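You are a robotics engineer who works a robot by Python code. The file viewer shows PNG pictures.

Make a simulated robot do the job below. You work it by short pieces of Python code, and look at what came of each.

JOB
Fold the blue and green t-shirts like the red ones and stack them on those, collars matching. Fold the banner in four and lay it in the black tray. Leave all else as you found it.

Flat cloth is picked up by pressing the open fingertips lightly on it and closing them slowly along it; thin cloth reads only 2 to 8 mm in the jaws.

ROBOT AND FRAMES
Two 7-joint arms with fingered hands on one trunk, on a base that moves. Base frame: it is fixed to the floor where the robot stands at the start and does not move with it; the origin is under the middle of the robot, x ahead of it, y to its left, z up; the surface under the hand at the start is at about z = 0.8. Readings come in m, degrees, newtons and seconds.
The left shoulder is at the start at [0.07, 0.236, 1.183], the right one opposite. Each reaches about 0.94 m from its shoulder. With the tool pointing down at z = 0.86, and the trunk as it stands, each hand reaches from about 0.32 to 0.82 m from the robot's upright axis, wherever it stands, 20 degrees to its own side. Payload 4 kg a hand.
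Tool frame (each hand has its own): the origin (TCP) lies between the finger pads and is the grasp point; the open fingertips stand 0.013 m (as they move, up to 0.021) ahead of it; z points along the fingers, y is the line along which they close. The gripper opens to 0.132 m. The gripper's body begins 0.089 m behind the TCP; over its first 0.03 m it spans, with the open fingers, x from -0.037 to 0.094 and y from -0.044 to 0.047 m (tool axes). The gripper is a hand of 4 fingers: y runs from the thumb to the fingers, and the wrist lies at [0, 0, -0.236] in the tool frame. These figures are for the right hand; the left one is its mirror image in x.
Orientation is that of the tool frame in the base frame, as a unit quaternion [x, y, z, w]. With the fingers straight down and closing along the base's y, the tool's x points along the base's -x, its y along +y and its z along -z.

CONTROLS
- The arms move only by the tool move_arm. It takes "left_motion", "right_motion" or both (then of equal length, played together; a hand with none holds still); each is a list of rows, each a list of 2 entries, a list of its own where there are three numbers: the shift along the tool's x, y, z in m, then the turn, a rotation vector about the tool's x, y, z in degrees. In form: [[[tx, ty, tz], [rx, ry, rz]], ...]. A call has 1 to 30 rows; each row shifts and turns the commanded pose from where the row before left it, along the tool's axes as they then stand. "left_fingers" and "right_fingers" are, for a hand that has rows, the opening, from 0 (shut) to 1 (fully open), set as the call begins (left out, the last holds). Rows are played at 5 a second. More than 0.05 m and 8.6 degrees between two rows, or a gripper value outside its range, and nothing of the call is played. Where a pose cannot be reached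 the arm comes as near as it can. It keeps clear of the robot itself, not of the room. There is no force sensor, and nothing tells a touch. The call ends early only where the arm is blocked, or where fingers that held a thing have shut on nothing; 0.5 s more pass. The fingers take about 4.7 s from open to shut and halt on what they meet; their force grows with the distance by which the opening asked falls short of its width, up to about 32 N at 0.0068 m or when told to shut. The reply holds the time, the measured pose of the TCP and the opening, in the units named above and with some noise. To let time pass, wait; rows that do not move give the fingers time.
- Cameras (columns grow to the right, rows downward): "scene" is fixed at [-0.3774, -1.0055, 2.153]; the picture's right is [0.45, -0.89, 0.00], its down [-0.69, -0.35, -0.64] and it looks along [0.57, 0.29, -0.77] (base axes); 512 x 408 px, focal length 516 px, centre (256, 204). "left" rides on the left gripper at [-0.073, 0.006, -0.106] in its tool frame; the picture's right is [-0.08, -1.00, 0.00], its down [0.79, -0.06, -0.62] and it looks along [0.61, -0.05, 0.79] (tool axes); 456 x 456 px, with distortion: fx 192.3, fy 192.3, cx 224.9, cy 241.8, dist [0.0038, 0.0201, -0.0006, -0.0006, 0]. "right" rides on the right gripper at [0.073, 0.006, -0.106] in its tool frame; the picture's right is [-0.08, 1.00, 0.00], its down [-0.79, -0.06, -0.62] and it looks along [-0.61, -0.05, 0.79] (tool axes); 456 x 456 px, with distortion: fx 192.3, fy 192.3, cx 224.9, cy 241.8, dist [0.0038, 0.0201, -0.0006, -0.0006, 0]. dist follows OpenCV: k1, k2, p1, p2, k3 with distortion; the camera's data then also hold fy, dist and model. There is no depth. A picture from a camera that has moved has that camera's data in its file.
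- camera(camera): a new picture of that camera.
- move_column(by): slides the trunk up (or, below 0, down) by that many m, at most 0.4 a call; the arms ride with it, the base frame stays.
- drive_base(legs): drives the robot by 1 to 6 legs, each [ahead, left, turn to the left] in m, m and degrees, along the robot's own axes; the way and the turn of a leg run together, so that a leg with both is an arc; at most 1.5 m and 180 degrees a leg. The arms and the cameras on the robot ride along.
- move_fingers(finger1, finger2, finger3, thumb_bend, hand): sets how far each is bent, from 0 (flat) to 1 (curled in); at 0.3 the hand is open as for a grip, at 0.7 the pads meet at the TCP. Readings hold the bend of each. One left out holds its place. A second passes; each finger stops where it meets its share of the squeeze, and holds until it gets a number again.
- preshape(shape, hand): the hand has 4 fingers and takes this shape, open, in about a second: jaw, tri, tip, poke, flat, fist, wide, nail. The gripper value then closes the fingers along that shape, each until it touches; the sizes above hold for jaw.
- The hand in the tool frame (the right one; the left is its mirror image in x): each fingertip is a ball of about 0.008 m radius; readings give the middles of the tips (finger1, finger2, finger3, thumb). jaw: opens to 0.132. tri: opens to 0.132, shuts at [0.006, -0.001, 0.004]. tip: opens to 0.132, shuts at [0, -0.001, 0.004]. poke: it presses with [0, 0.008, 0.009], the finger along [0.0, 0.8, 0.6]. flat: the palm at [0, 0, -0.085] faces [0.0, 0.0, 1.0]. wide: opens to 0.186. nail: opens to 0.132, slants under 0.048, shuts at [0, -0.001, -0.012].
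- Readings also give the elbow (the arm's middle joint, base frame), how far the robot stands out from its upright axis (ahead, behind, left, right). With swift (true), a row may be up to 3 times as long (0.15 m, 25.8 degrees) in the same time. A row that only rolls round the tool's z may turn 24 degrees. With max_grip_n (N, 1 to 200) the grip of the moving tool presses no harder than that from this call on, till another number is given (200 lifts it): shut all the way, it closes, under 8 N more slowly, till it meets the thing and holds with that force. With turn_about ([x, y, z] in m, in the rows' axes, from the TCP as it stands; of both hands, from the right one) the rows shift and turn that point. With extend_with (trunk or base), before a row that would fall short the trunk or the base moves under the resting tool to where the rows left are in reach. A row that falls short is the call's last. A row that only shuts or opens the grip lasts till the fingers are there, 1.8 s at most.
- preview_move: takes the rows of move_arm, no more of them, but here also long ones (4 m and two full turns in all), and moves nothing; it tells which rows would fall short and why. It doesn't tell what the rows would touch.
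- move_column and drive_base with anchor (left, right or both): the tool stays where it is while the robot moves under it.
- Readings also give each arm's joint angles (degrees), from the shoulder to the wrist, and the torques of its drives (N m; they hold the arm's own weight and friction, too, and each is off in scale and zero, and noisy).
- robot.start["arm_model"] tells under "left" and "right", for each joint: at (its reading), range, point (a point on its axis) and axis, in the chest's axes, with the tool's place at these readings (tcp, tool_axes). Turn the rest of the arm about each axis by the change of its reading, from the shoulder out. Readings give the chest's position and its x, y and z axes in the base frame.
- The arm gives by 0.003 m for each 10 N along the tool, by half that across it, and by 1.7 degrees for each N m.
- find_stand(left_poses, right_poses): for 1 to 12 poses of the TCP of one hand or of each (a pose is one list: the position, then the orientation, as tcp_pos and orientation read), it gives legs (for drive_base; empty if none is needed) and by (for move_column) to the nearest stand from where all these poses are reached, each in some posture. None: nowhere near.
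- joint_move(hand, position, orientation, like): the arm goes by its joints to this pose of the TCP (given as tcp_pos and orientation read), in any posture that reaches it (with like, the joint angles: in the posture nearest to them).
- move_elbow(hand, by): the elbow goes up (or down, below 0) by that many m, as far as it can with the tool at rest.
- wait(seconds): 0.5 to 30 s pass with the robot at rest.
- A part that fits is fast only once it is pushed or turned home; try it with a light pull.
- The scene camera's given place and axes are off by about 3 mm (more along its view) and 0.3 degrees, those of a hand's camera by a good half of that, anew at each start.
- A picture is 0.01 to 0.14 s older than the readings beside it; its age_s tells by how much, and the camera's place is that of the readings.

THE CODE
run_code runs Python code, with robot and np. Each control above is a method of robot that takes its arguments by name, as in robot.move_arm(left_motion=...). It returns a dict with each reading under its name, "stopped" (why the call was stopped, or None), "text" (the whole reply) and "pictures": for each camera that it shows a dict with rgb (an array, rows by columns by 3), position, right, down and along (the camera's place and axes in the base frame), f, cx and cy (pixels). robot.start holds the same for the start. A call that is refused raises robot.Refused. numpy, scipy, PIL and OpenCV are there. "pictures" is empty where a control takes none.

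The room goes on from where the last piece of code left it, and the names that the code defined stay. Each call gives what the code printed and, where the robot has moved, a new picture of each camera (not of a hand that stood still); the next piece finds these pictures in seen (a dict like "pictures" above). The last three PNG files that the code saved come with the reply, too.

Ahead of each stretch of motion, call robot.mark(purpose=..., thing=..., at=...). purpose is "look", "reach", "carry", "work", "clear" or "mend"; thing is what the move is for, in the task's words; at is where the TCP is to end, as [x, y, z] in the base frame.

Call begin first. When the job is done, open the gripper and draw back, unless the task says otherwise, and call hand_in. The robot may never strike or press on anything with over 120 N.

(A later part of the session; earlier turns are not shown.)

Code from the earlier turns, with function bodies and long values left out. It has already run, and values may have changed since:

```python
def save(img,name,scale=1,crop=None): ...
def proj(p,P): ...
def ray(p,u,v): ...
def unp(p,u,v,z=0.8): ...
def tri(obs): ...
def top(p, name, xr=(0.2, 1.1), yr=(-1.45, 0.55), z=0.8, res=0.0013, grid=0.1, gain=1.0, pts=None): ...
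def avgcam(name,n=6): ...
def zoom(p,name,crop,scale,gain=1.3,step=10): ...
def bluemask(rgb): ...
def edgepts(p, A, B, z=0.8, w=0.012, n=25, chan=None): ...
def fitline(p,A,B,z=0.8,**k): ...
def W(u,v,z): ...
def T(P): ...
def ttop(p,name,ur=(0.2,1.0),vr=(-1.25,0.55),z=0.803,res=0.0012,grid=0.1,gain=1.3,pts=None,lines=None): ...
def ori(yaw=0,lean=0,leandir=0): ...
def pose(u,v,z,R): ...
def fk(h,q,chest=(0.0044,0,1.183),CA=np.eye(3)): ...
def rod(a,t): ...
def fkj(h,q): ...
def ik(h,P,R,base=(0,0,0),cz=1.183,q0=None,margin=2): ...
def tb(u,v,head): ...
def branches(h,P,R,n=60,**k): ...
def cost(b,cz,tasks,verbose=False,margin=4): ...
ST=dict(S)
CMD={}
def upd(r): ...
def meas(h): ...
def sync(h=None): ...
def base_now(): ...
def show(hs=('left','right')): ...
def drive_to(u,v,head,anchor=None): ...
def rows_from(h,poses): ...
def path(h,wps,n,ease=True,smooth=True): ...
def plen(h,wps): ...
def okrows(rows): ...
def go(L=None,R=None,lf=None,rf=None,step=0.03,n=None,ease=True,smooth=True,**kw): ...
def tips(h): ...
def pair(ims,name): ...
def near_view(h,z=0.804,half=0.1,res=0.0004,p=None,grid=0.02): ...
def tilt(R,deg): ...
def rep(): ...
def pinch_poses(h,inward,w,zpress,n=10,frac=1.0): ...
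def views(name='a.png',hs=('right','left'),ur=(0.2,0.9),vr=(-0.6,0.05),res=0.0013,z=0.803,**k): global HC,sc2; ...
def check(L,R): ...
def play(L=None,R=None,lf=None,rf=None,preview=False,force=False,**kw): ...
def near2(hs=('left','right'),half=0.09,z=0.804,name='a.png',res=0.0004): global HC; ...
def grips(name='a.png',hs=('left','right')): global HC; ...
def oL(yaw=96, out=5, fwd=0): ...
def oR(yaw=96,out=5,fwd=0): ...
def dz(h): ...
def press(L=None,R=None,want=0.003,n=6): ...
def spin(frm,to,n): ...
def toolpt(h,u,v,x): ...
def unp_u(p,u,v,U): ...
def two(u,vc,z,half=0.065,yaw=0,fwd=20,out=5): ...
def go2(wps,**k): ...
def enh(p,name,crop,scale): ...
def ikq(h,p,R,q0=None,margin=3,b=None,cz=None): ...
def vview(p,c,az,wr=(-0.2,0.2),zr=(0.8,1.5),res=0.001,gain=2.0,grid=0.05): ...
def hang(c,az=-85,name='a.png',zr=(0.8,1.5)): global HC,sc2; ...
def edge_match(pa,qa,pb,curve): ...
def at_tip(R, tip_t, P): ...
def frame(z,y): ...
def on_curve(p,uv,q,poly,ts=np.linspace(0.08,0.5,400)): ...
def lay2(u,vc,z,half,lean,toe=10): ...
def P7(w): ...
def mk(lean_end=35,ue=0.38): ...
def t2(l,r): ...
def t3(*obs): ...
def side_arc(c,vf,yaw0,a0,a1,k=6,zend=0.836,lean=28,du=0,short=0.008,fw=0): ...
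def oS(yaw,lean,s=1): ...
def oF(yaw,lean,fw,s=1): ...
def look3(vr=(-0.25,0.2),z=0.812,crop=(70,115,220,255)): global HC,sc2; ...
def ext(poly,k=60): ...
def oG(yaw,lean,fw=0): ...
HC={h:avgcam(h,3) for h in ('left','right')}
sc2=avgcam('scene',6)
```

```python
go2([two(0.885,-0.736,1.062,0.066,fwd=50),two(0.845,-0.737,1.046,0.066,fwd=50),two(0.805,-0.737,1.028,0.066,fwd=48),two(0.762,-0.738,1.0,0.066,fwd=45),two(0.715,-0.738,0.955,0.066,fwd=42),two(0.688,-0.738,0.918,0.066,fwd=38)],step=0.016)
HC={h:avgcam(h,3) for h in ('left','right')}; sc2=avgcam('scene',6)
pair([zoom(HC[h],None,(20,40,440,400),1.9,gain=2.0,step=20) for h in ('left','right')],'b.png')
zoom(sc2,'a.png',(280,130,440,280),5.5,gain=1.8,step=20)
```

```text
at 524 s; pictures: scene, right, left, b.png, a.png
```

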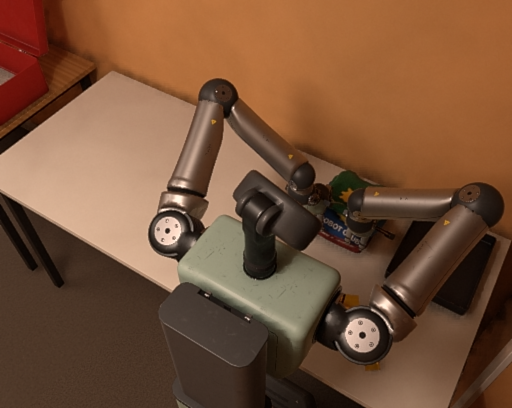

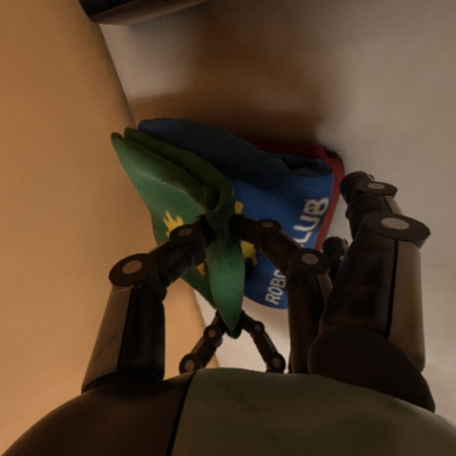

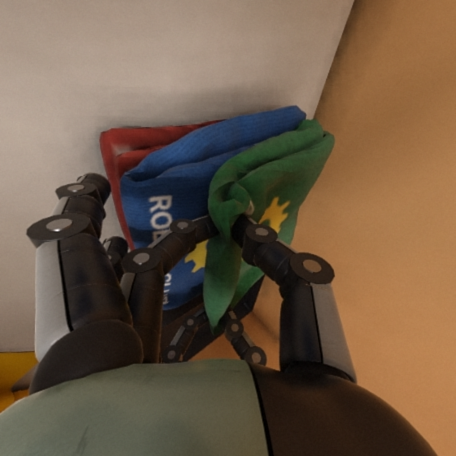

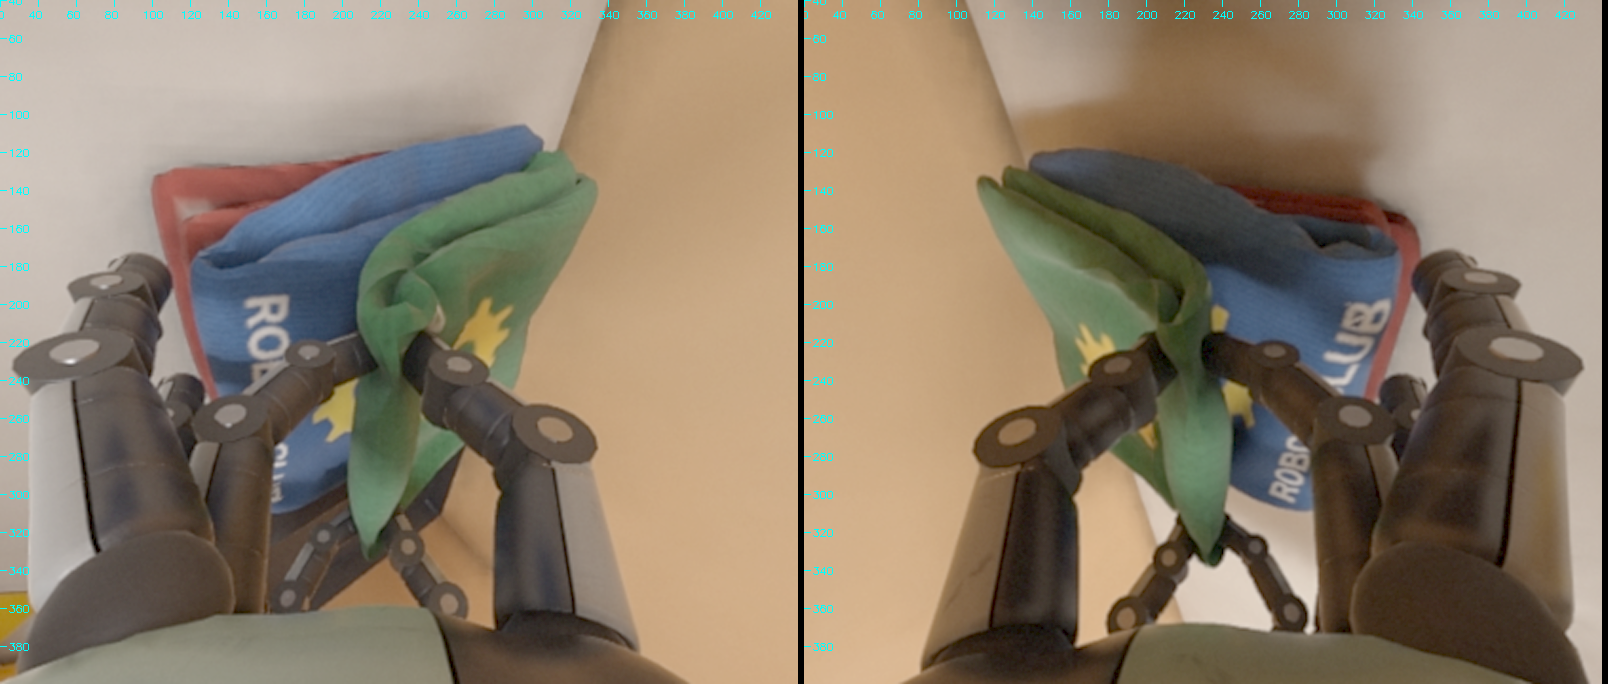

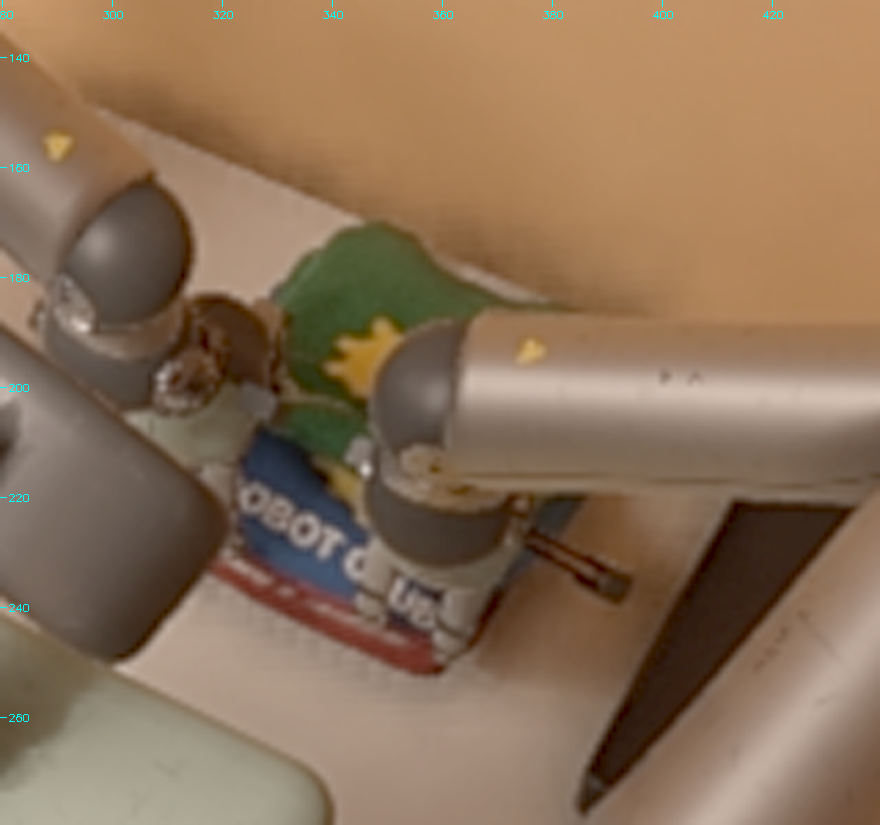

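```python
t3((sc2,348,170),(HC['left'],332,135))
go2([two(0.674,-0.738,0.899,0.066,fwd=37),two(0.666,-0.738,0.883,0.066,fwd=36)],n=4)
HC={h:avgcam(h,3) for h in ('left','right')}; sc2=avgcam('scene',6)
pair([zoom(HC[h],None,(20,40,440,400),1.9,gain=2.0,step=20) for h in ('left','right')],'b.png')
pair([ttop(q,None,ur=(0.6,0.94),vr=(-0.87,-0.60),res=0.0005,gain=2.0,z=0.872,grid=0.02) for q in (HC['left'],HC['right'])],'a.png')
```

```text
[ 0.919 -0.654  0.854] [array([-0.1, -0.3]), array([-0.8,  0.5])]
at 527 s; pictures: scene, right, left, b.png, a.png
```

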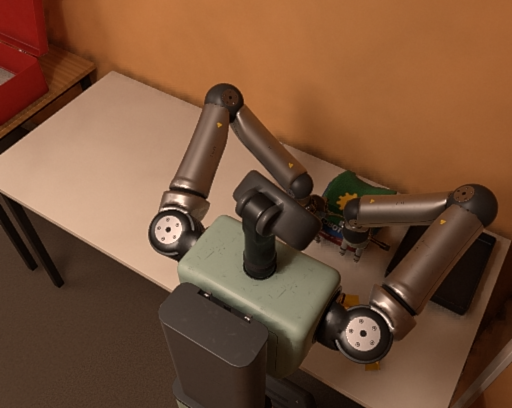

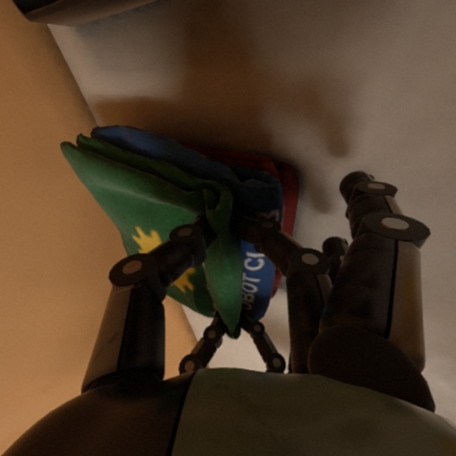

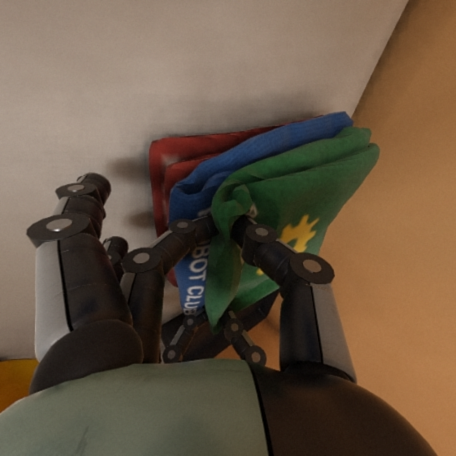

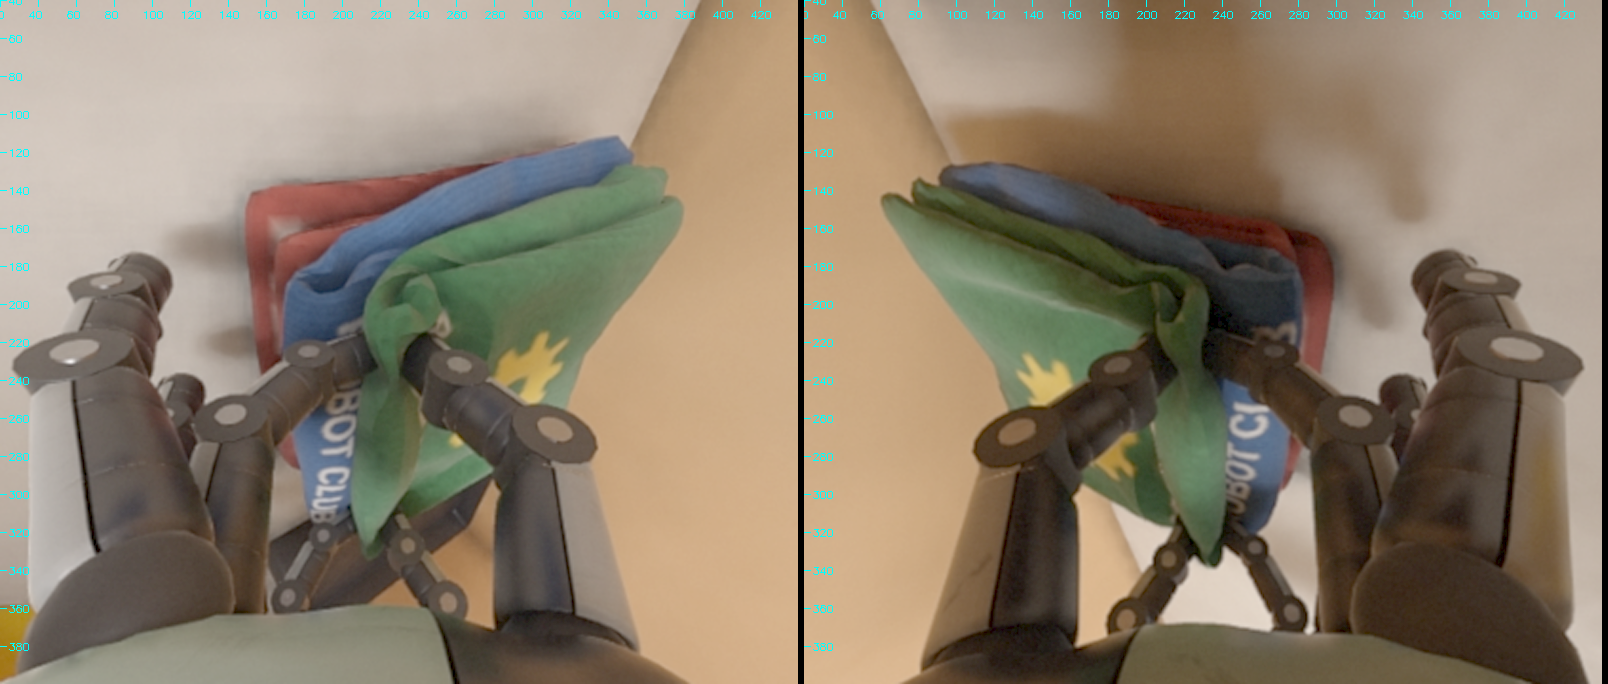

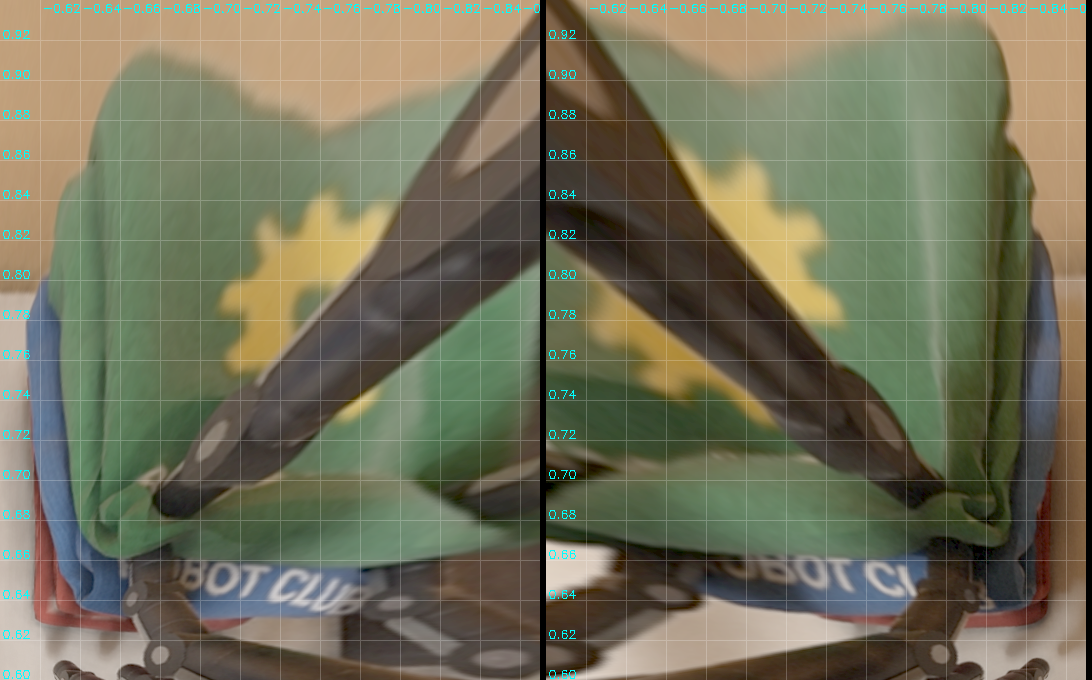

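```python
go2([two(0.658,-0.739,0.883,0.066,fwd=38),two(0.651,-0.739,0.877,0.066,fwd=40)],n=3)
robot.mark(purpose='clear',thing='green t-shirt',at=list(map(float,W(0.56,-0.83,0.97))))
go2([two(0.649,-0.739,0.877,0.066,fwd=40)],n=6,lf=0.04,rf=0.04)
go2([two(0.62,-0.739,0.888,0.068,fwd=38),two(0.59,-0.739,0.925,0.075,fwd=28),two(0.585,-0.739,1.0,0.095,fwd=12)],step=0.02)
HC={h:avgcam(h,3) for h in ('left','right')}; sc2=avgcam('scene',6)
pair([zoom(HC[h],None,(20,40,440,400),1.9,gain=2.0,step=20) for h in ('left','right')],'b.png')
pair([ttop(q,None,ur=(0.6,0.94),vr=(-0.87,-0.60),res=0.0005,gain=2.0,z=0.878,grid=0.02) for q in (HC['left'],HC['right'],sc2)],'a.png')
```

```text
at 533 s; pictures: scene, right, left, b.png, a.png
```

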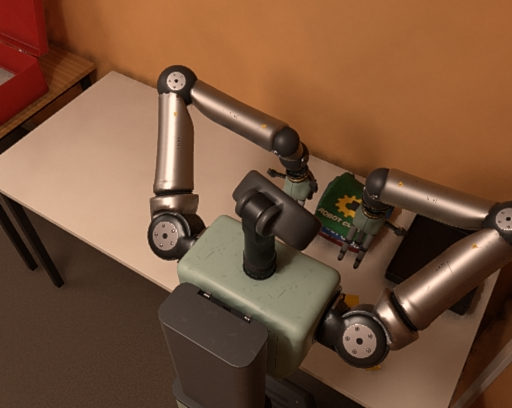

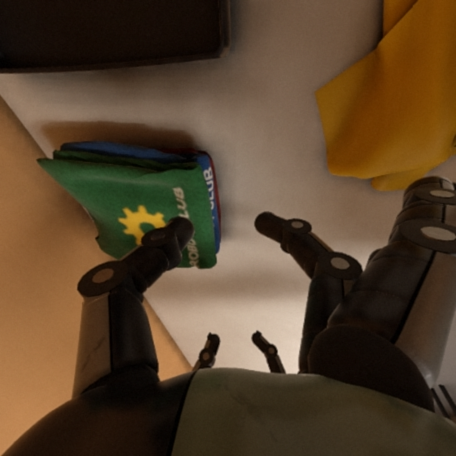

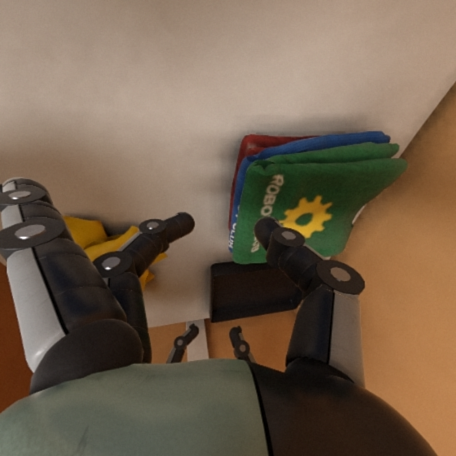

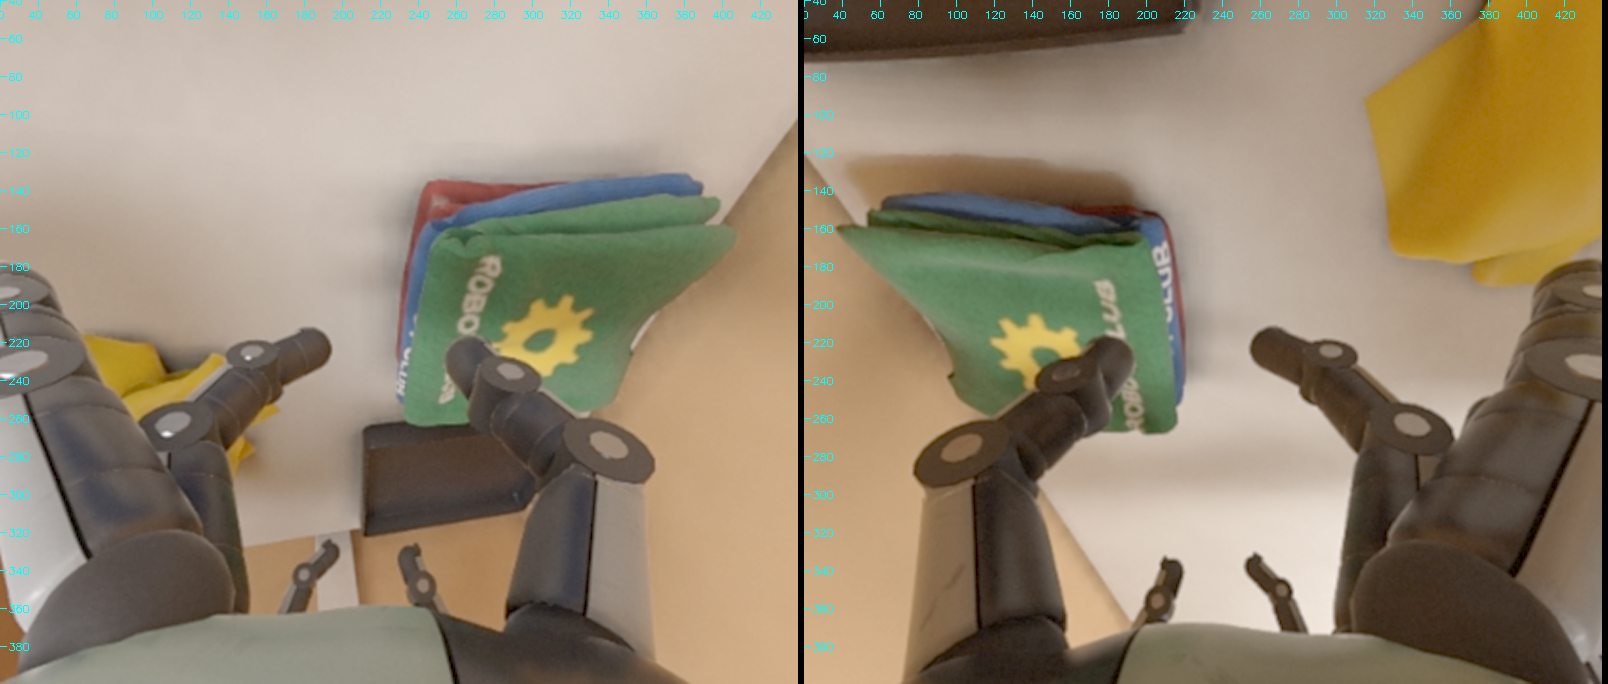

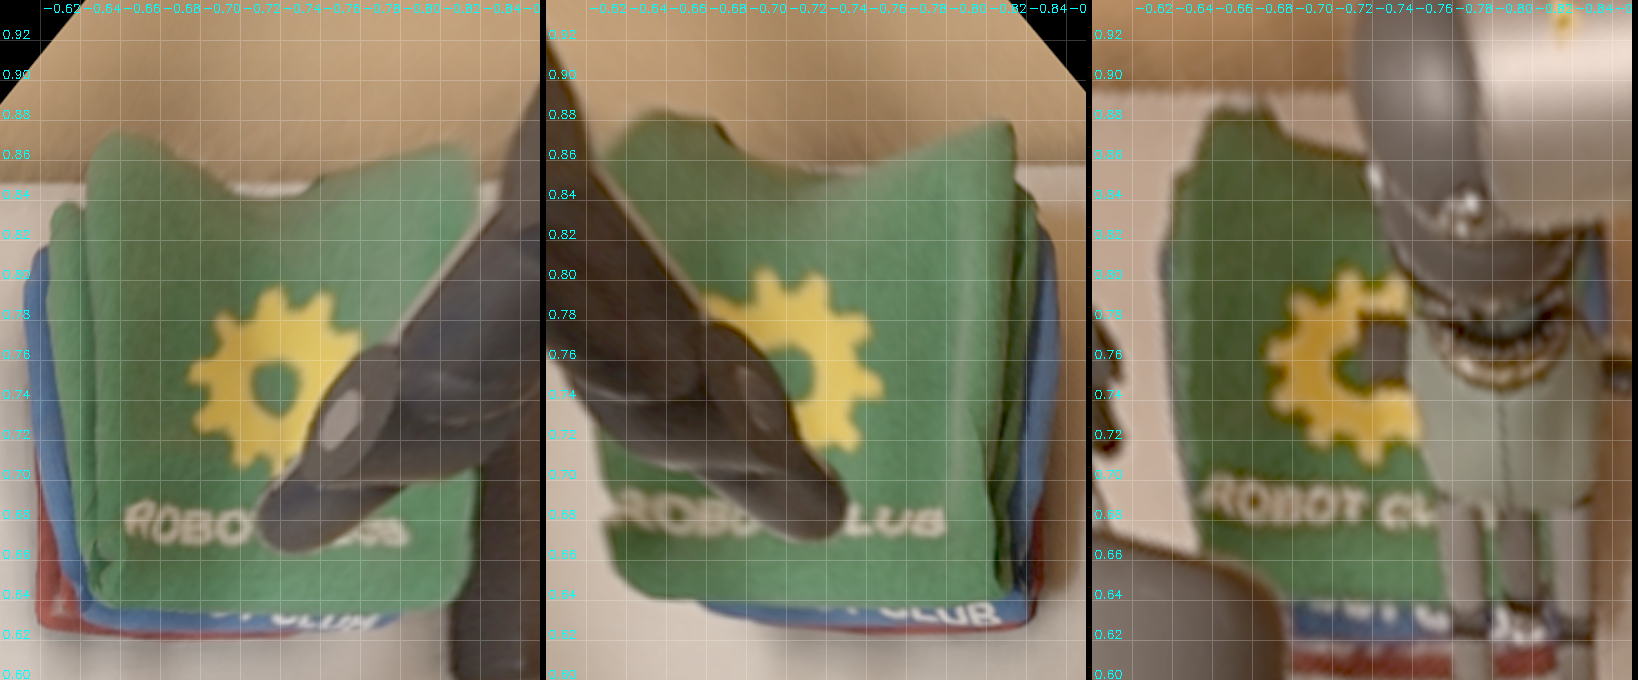

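```python
robot.mark(purpose='reach',thing='banner',at=list(map(float,W(0.42,-0.95,1.0))))
drive_to(-0.03,-0.86,0)
print(T([*base_now()[:2],0]),base_now(),T(CMD['left'][0]),T(CMD['right'][0]))
HC={h:avgcam(h,5) for h in ('left','right')}; sc2=avgcam('scene',6)
pair([zoom(HC[h],None,(0,0,456,380),1.75,gain=1.6,step=40) for h in ('left','right')],'b.png')
s0=robot.start['pictures']['scene']
pair([ttop(q,None,ur=(0.27,0.6),vr=(-1.08,-0.72),res=0.0007,gain=1.5,z=0.812,grid=0.05) for q in (HC['left'],HC['right'],s0)],'a.png')
zoom(s0,'c.png',(290,280,390,380),9,gain=1.3,step=10)
```

```text
[-0.02750211 -0.85826292  0.        ] (-0.1022, -0.8526, -5.1) [ 0.4208583  -0.76824318  0.9998    ] [ 0.41953371 -0.95848254  1.0005    ]
at 535 s; pictures: scene, right, left, b.png, a.png, c.png
```

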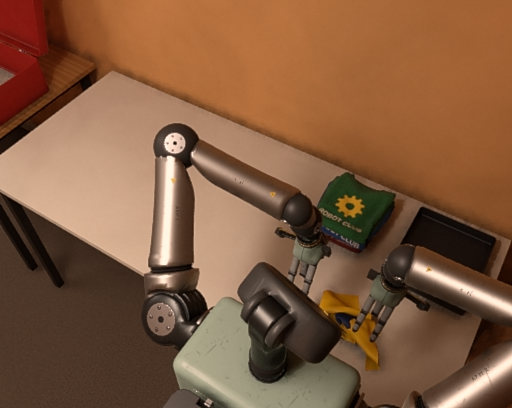

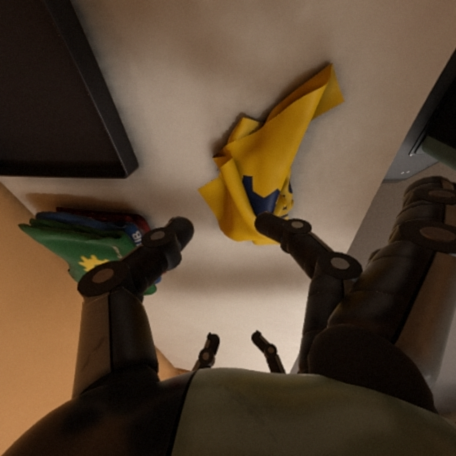

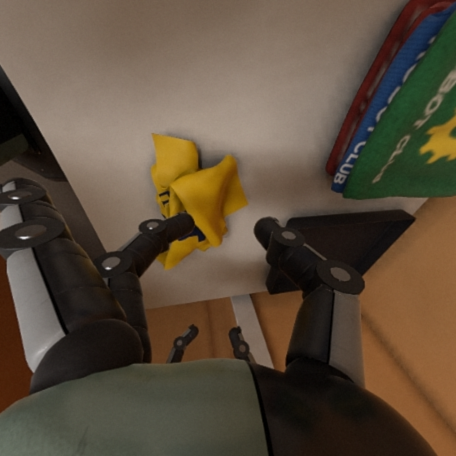

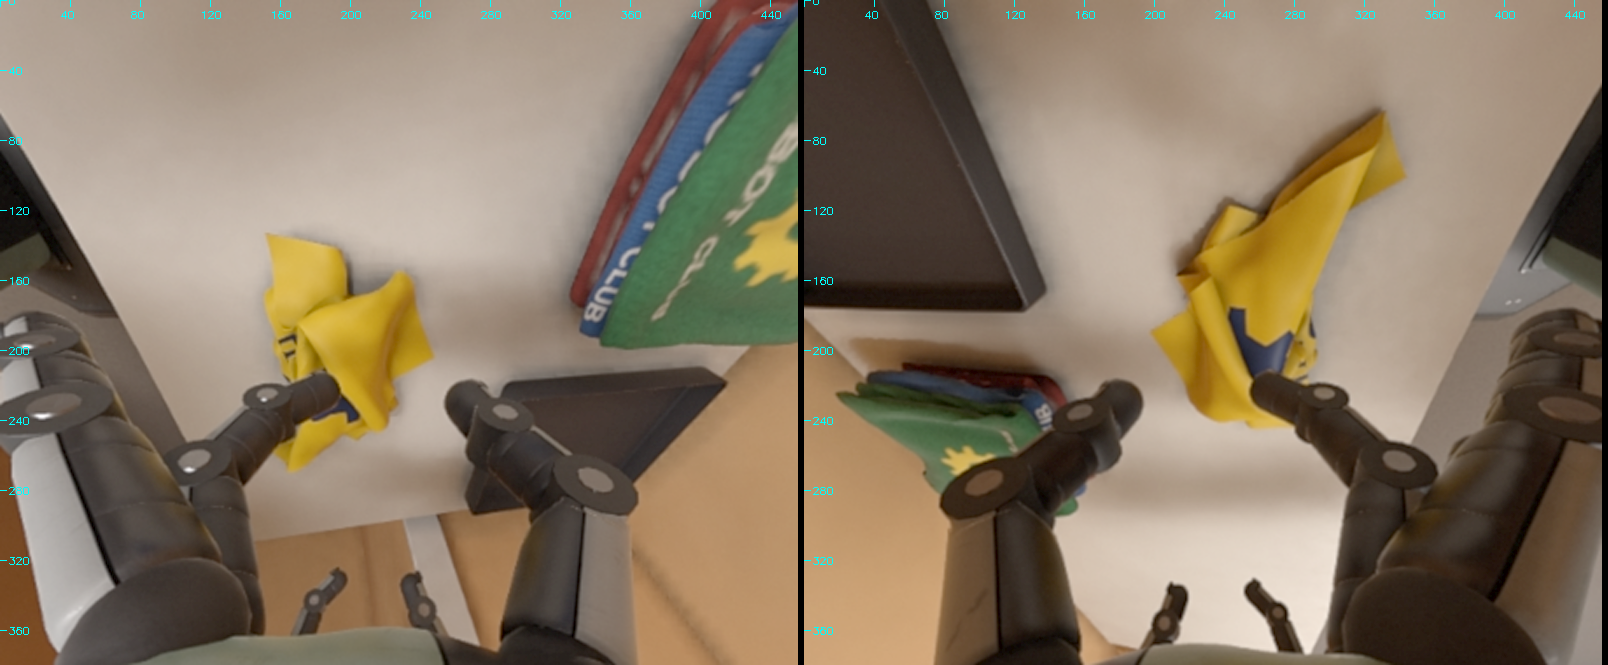

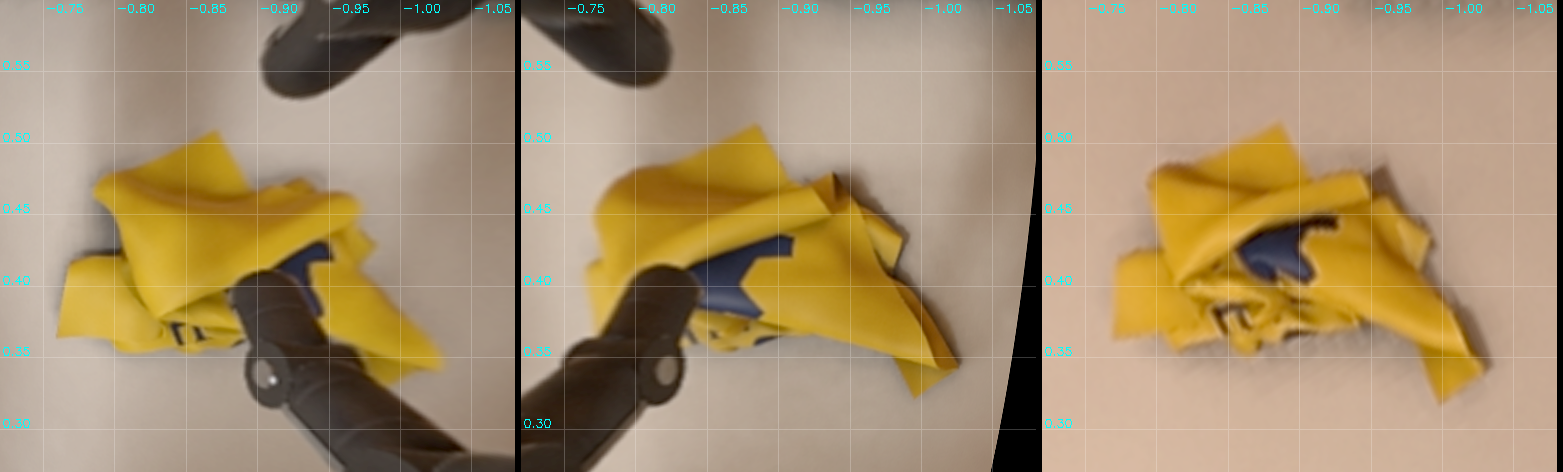

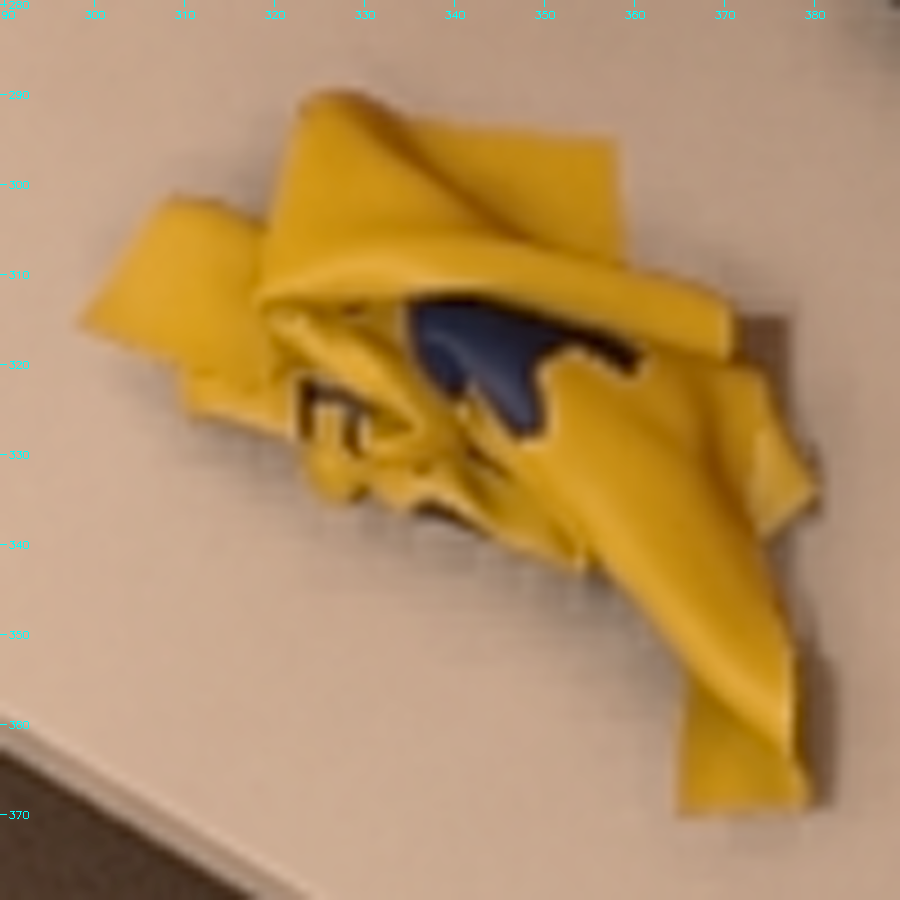

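```python
HC={h:avgcam(h,8) for h in ('left','right')}
zoom(HC['right'],'a.png',(190,55,350,250),6,gain=1.3,step=10)
zoom(HC['left'],'b.png',(140,125,260,275),7.5,gain=1.3,step=10)
for h in HC: print(T(HC[h]['position']))
```

```text
[ 0.39548866 -0.68594111  1.0967    ]
[ 0.3927302  -1.03992855  1.0962    ]
at 535 s; pictures: a.png, b.png
```

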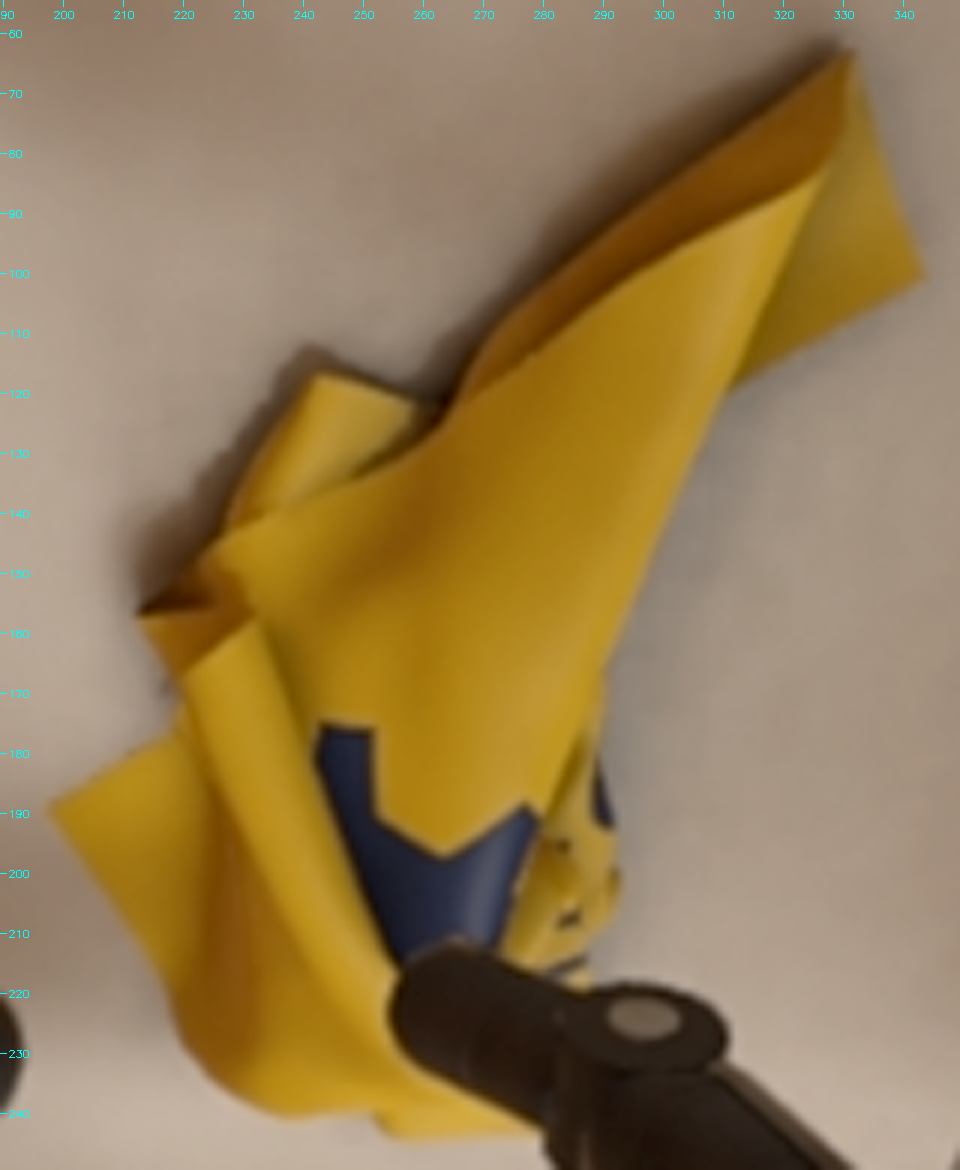

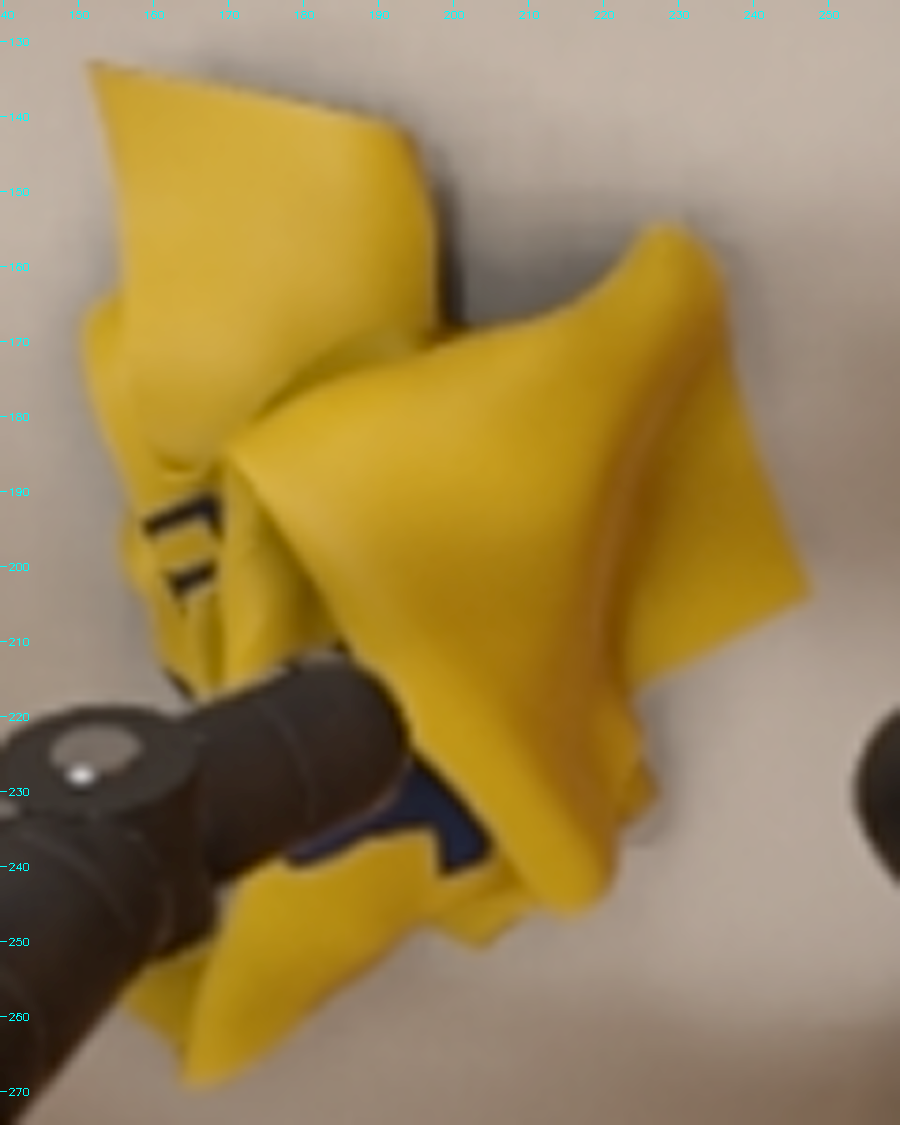

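```python
print('B');t3((HC['left'],151.3,133),(s0,298,315.7))
print('B bend');t3((HC['left'],193,141),(s0,309,301.3))
print('B side');t3((HC['left'],155.5,163),(s0,309.5,320))
print('A');t3((HC['left'],247.5,204),(HC['right'],197,189),(s0,358,295))
print('A edge');t3((HC['left'],236,168),(HC['right'],217,218),(s0,334,292.5))
print('A side');t3((HC['left'],224,216),(HC['right'],219,177))
print('bump');t3((HC['left'],229,154.5),(s0,326,289.5))
print('C');t3((HC['right'],343.5,101),(s0,365,370))
print(T(unp(HC['left'],151.3,133,0.803)),T(unp(s0,298,315.7,0.803)),T(unp(HC['left'],247.5,204,0.803)),T(unp(HC['right'],197,189,0.803)),T(unp(s0,358,295,0.803)))
```

```text
B
[ 0.365 -0.765  0.802] [array([2.1, 2.6]), array([-1.2,  0.2])]
B bend
[ 0.418 -0.771  0.809] [array([2.1, 2.3]), array([-1.2,  0.4])]
B side
[ 0.365 -0.8    0.811] [array([2.6, 2.5]), array([-1.5,  0.4])]
A
[ 0.518 -0.882  0.801] [array([1.9, 1.5]), array([ 0.2, -1.3]), array([-1.6,  0.4])]
A edge
[ 0.49  -0.816  0.796] [array([2.7, 2.5]), array([ 0.3, -0.9]), array([-2. ,  0.5])]
A side
[ 0.472 -0.903  0.802] [array([1.5, 0.2]), array([ 1.8, -0.1])]
bump
[ 0.477 -0.793  0.804] [array([4.8, 3.8]), array([-2.5,  1.6])]
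C
[ 0.32  -0.996  0.808] [array([ 0.9, -2.2]), array([-0.6, -0.5])]
[ 0.36273585 -0.76163949  0.803     ] [ 0.36693372 -0.76759132  0.803     ] [ 0.51240096 -0.87706866  0.803     ] [ 0.51774142 -0.88041517  0.803     ] [ 0.52025933 -0.88555566  0.803     ]
at 535 s; pictures: none, as the robot has not moved
```

```python
robot.mark(purpose='reach',thing='banner',at=list(map(float,W(0.495,-0.858,0.812))))
RL=ori(56,7,-34); RR=ori(210,7,120)
Lw=[(0.395,-0.765,0.93,ori(70,7,-30)),(0.387,-0.781,0.85,RL)]; Rw=[(0.48,-0.91,0.95,ori(160,7,100)),(0.495,-0.86,0.89,RR),(0.495,-0.858,0.85,RR)]
print(ikq('left',(0.387,-0.781,0.812),RL),ikq('right',(0.495,-0.858,0.812),RR))
go(Lw+[(0.387,-0.781,0.812,RL)],Rw+[(0.495,-0.858,0.812,RR)],step=0.025,preview=True)
```

```text
([109, 21, -125, 124, -54, -6, -26], np.float64(0.0), np.float64(0.0), array([ 0.36, -0.52,  1.28])) ([111, 3, -135, 91, -39, 25, -120], np.float64(0.0), np.float64(0.0), array([ 0.37, -1.09,  1.29]))
PREVIEW ok
at 535 s; pictures: scene
```

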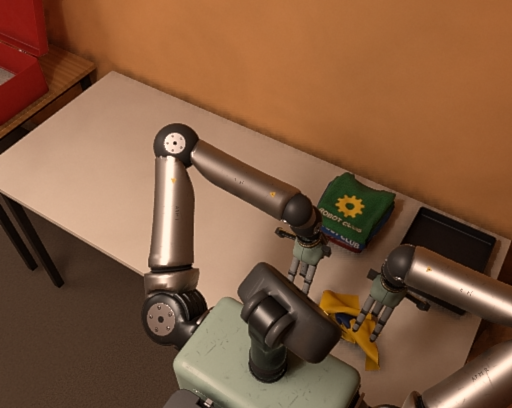

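```python
RL=ori(56); RR=ori(210)
Lw=[(0.395,-0.765,0.93,ori(70)),(0.387,-0.781,0.855,RL)]; Rw=[(0.48,-0.91,0.95,ori(160)),(0.495,-0.86,0.895,RR),(0.495,-0.858,0.855,RR)]
ok=go(Lw+[(0.387,-0.781,0.812,RL)],Rw+[(0.495,-0.858,0.812,RR)],step=0.025,preview=True)
if ok:
    go(Lw,Rw,step=0.035,lf=0.022,rf=0.026)
    HC={h:avgcam(h,4) for h in ('left','right')}
    a=ttop(HC['left'],None,ur=(0.33,0.46),vr=(-0.85,-0.72),res=0.00022,gain=1.4,z=0.807,grid=0.02)
    b=ttop(HC['right'],None,ur=(0.42,0.55),vr=(-0.92,-0.79),res=0.00022,gain=1.4,z=0.803,grid=0.02)
    pair([a,b],'a.png')
    pair([zoom(HC[h],None,(110,100,340,320),3.2,gain=1.5,step=20) for h in ('left','right')],'b.png')
    print(ST['left_width'],ST['right_width'])
```

```text
PREVIEW ok
0.0212 0.0248
at 540 s; pictures: scene, right, left, a.png, b.png
```

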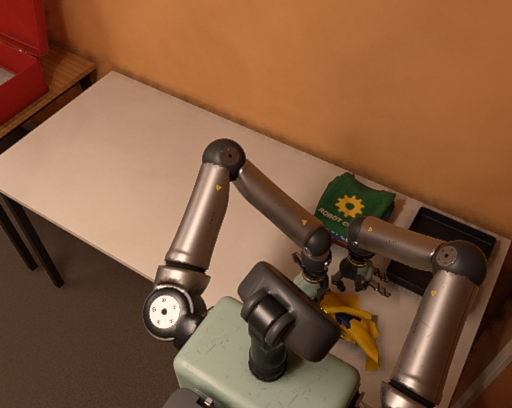

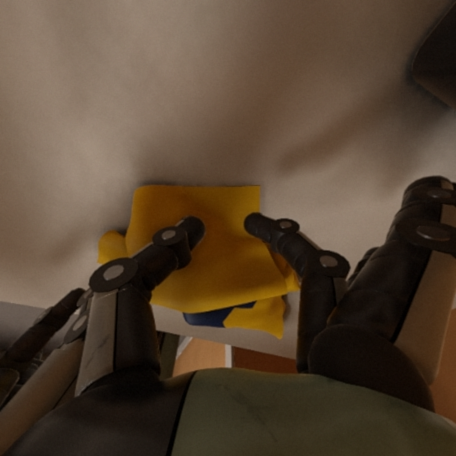

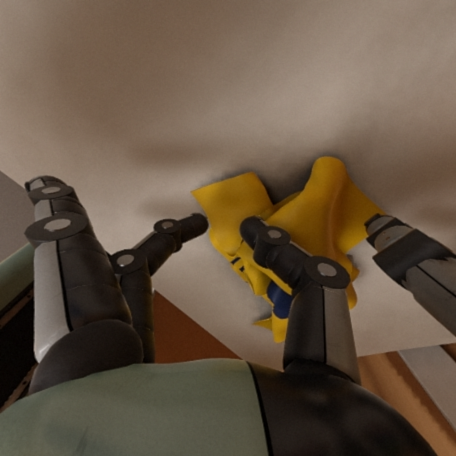

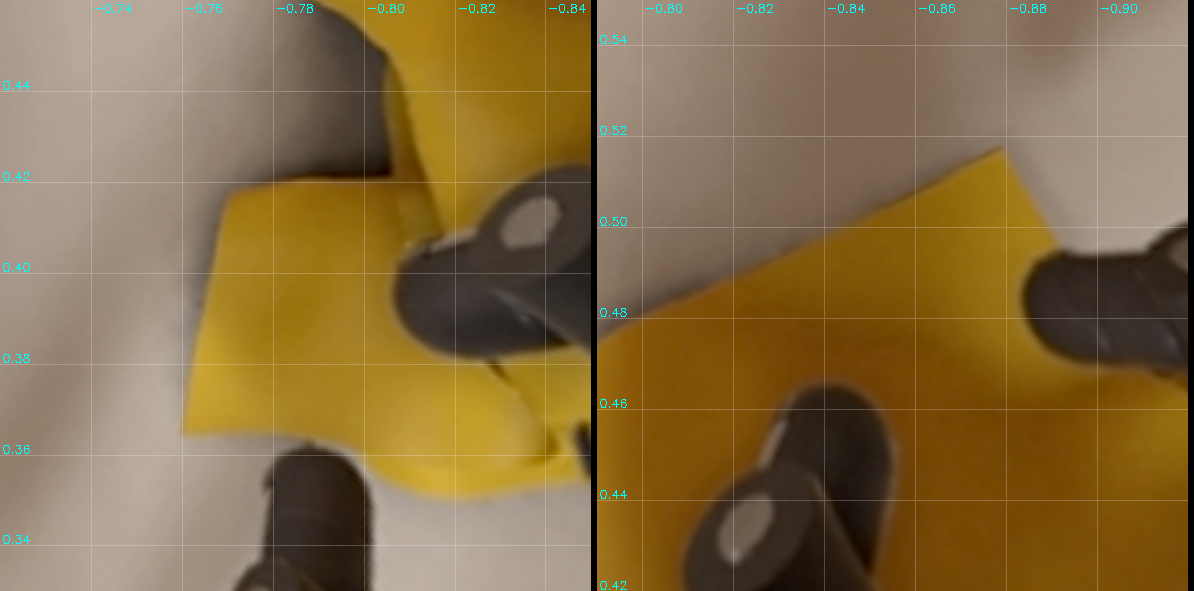

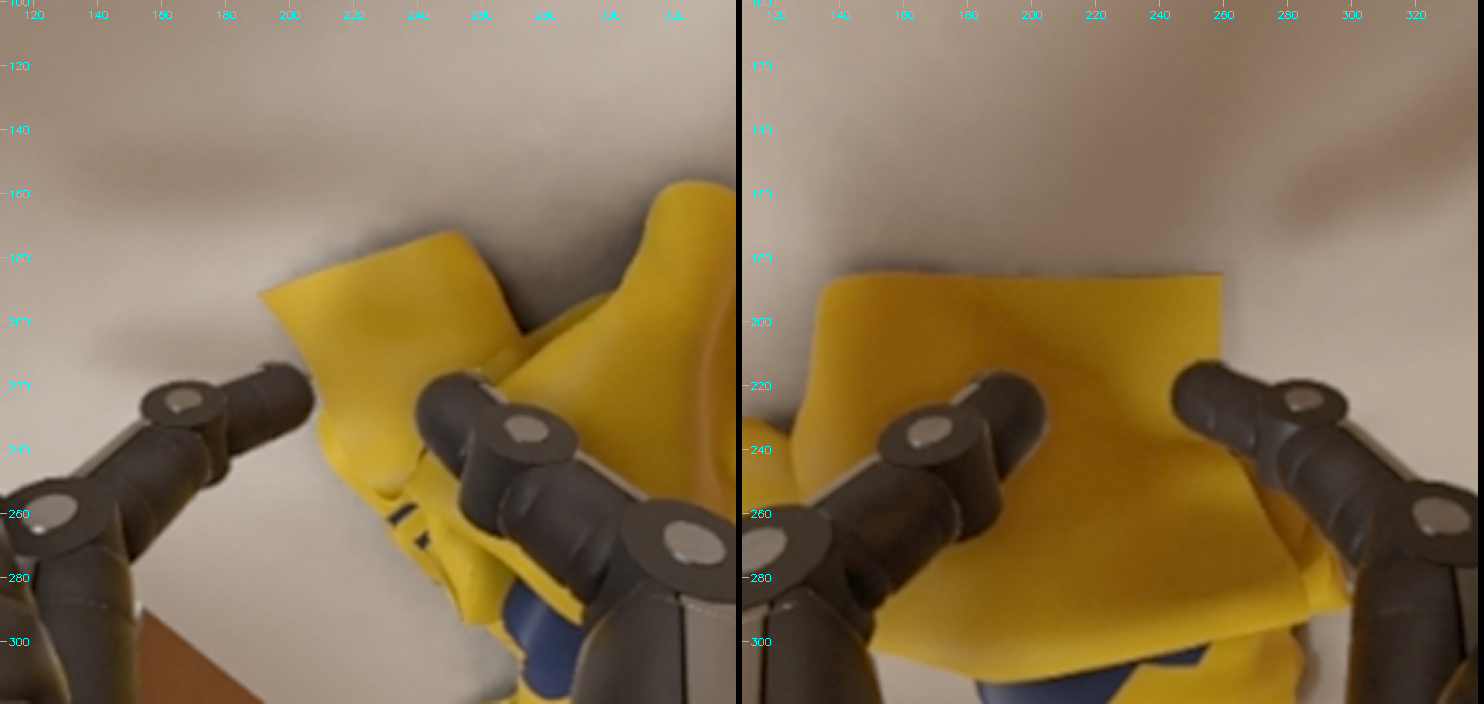

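```python
RL=ori(62)
go([(0.389,-0.777,0.828,RL)],[(0.496,-0.857,0.828,RR)],n=3)
Z=press((0.389,-0.777,0.812),(0.496,-0.857,0.813),want=0.0025,n=3); print(Z); rep()
grips('a.png')
```

```text
left z 0.8120 lag 1.6; right z 0.8130 lag 4.1; 
{'left': np.float64(0.8111000000000004), 'right': np.float64(0.8146000000000004)}
left dz 1.8 z 0.8120 w 0.0216 tipz [-0.0065  0.0052 -0.0117  0.0027] tq [20.01, 2.8, 7.2, -1.45, 0.08, -0.16, 0.07]
right dz 3.4 z 0.8130 w 0.0256 tipz [-0.0111  0.0054 -0.011   0.0034] tq [19.39, 2.65, 3.85, -2.88, 0.1, -0.31, -0.07]
at 542 s; pictures: scene, right, left, a.png
```

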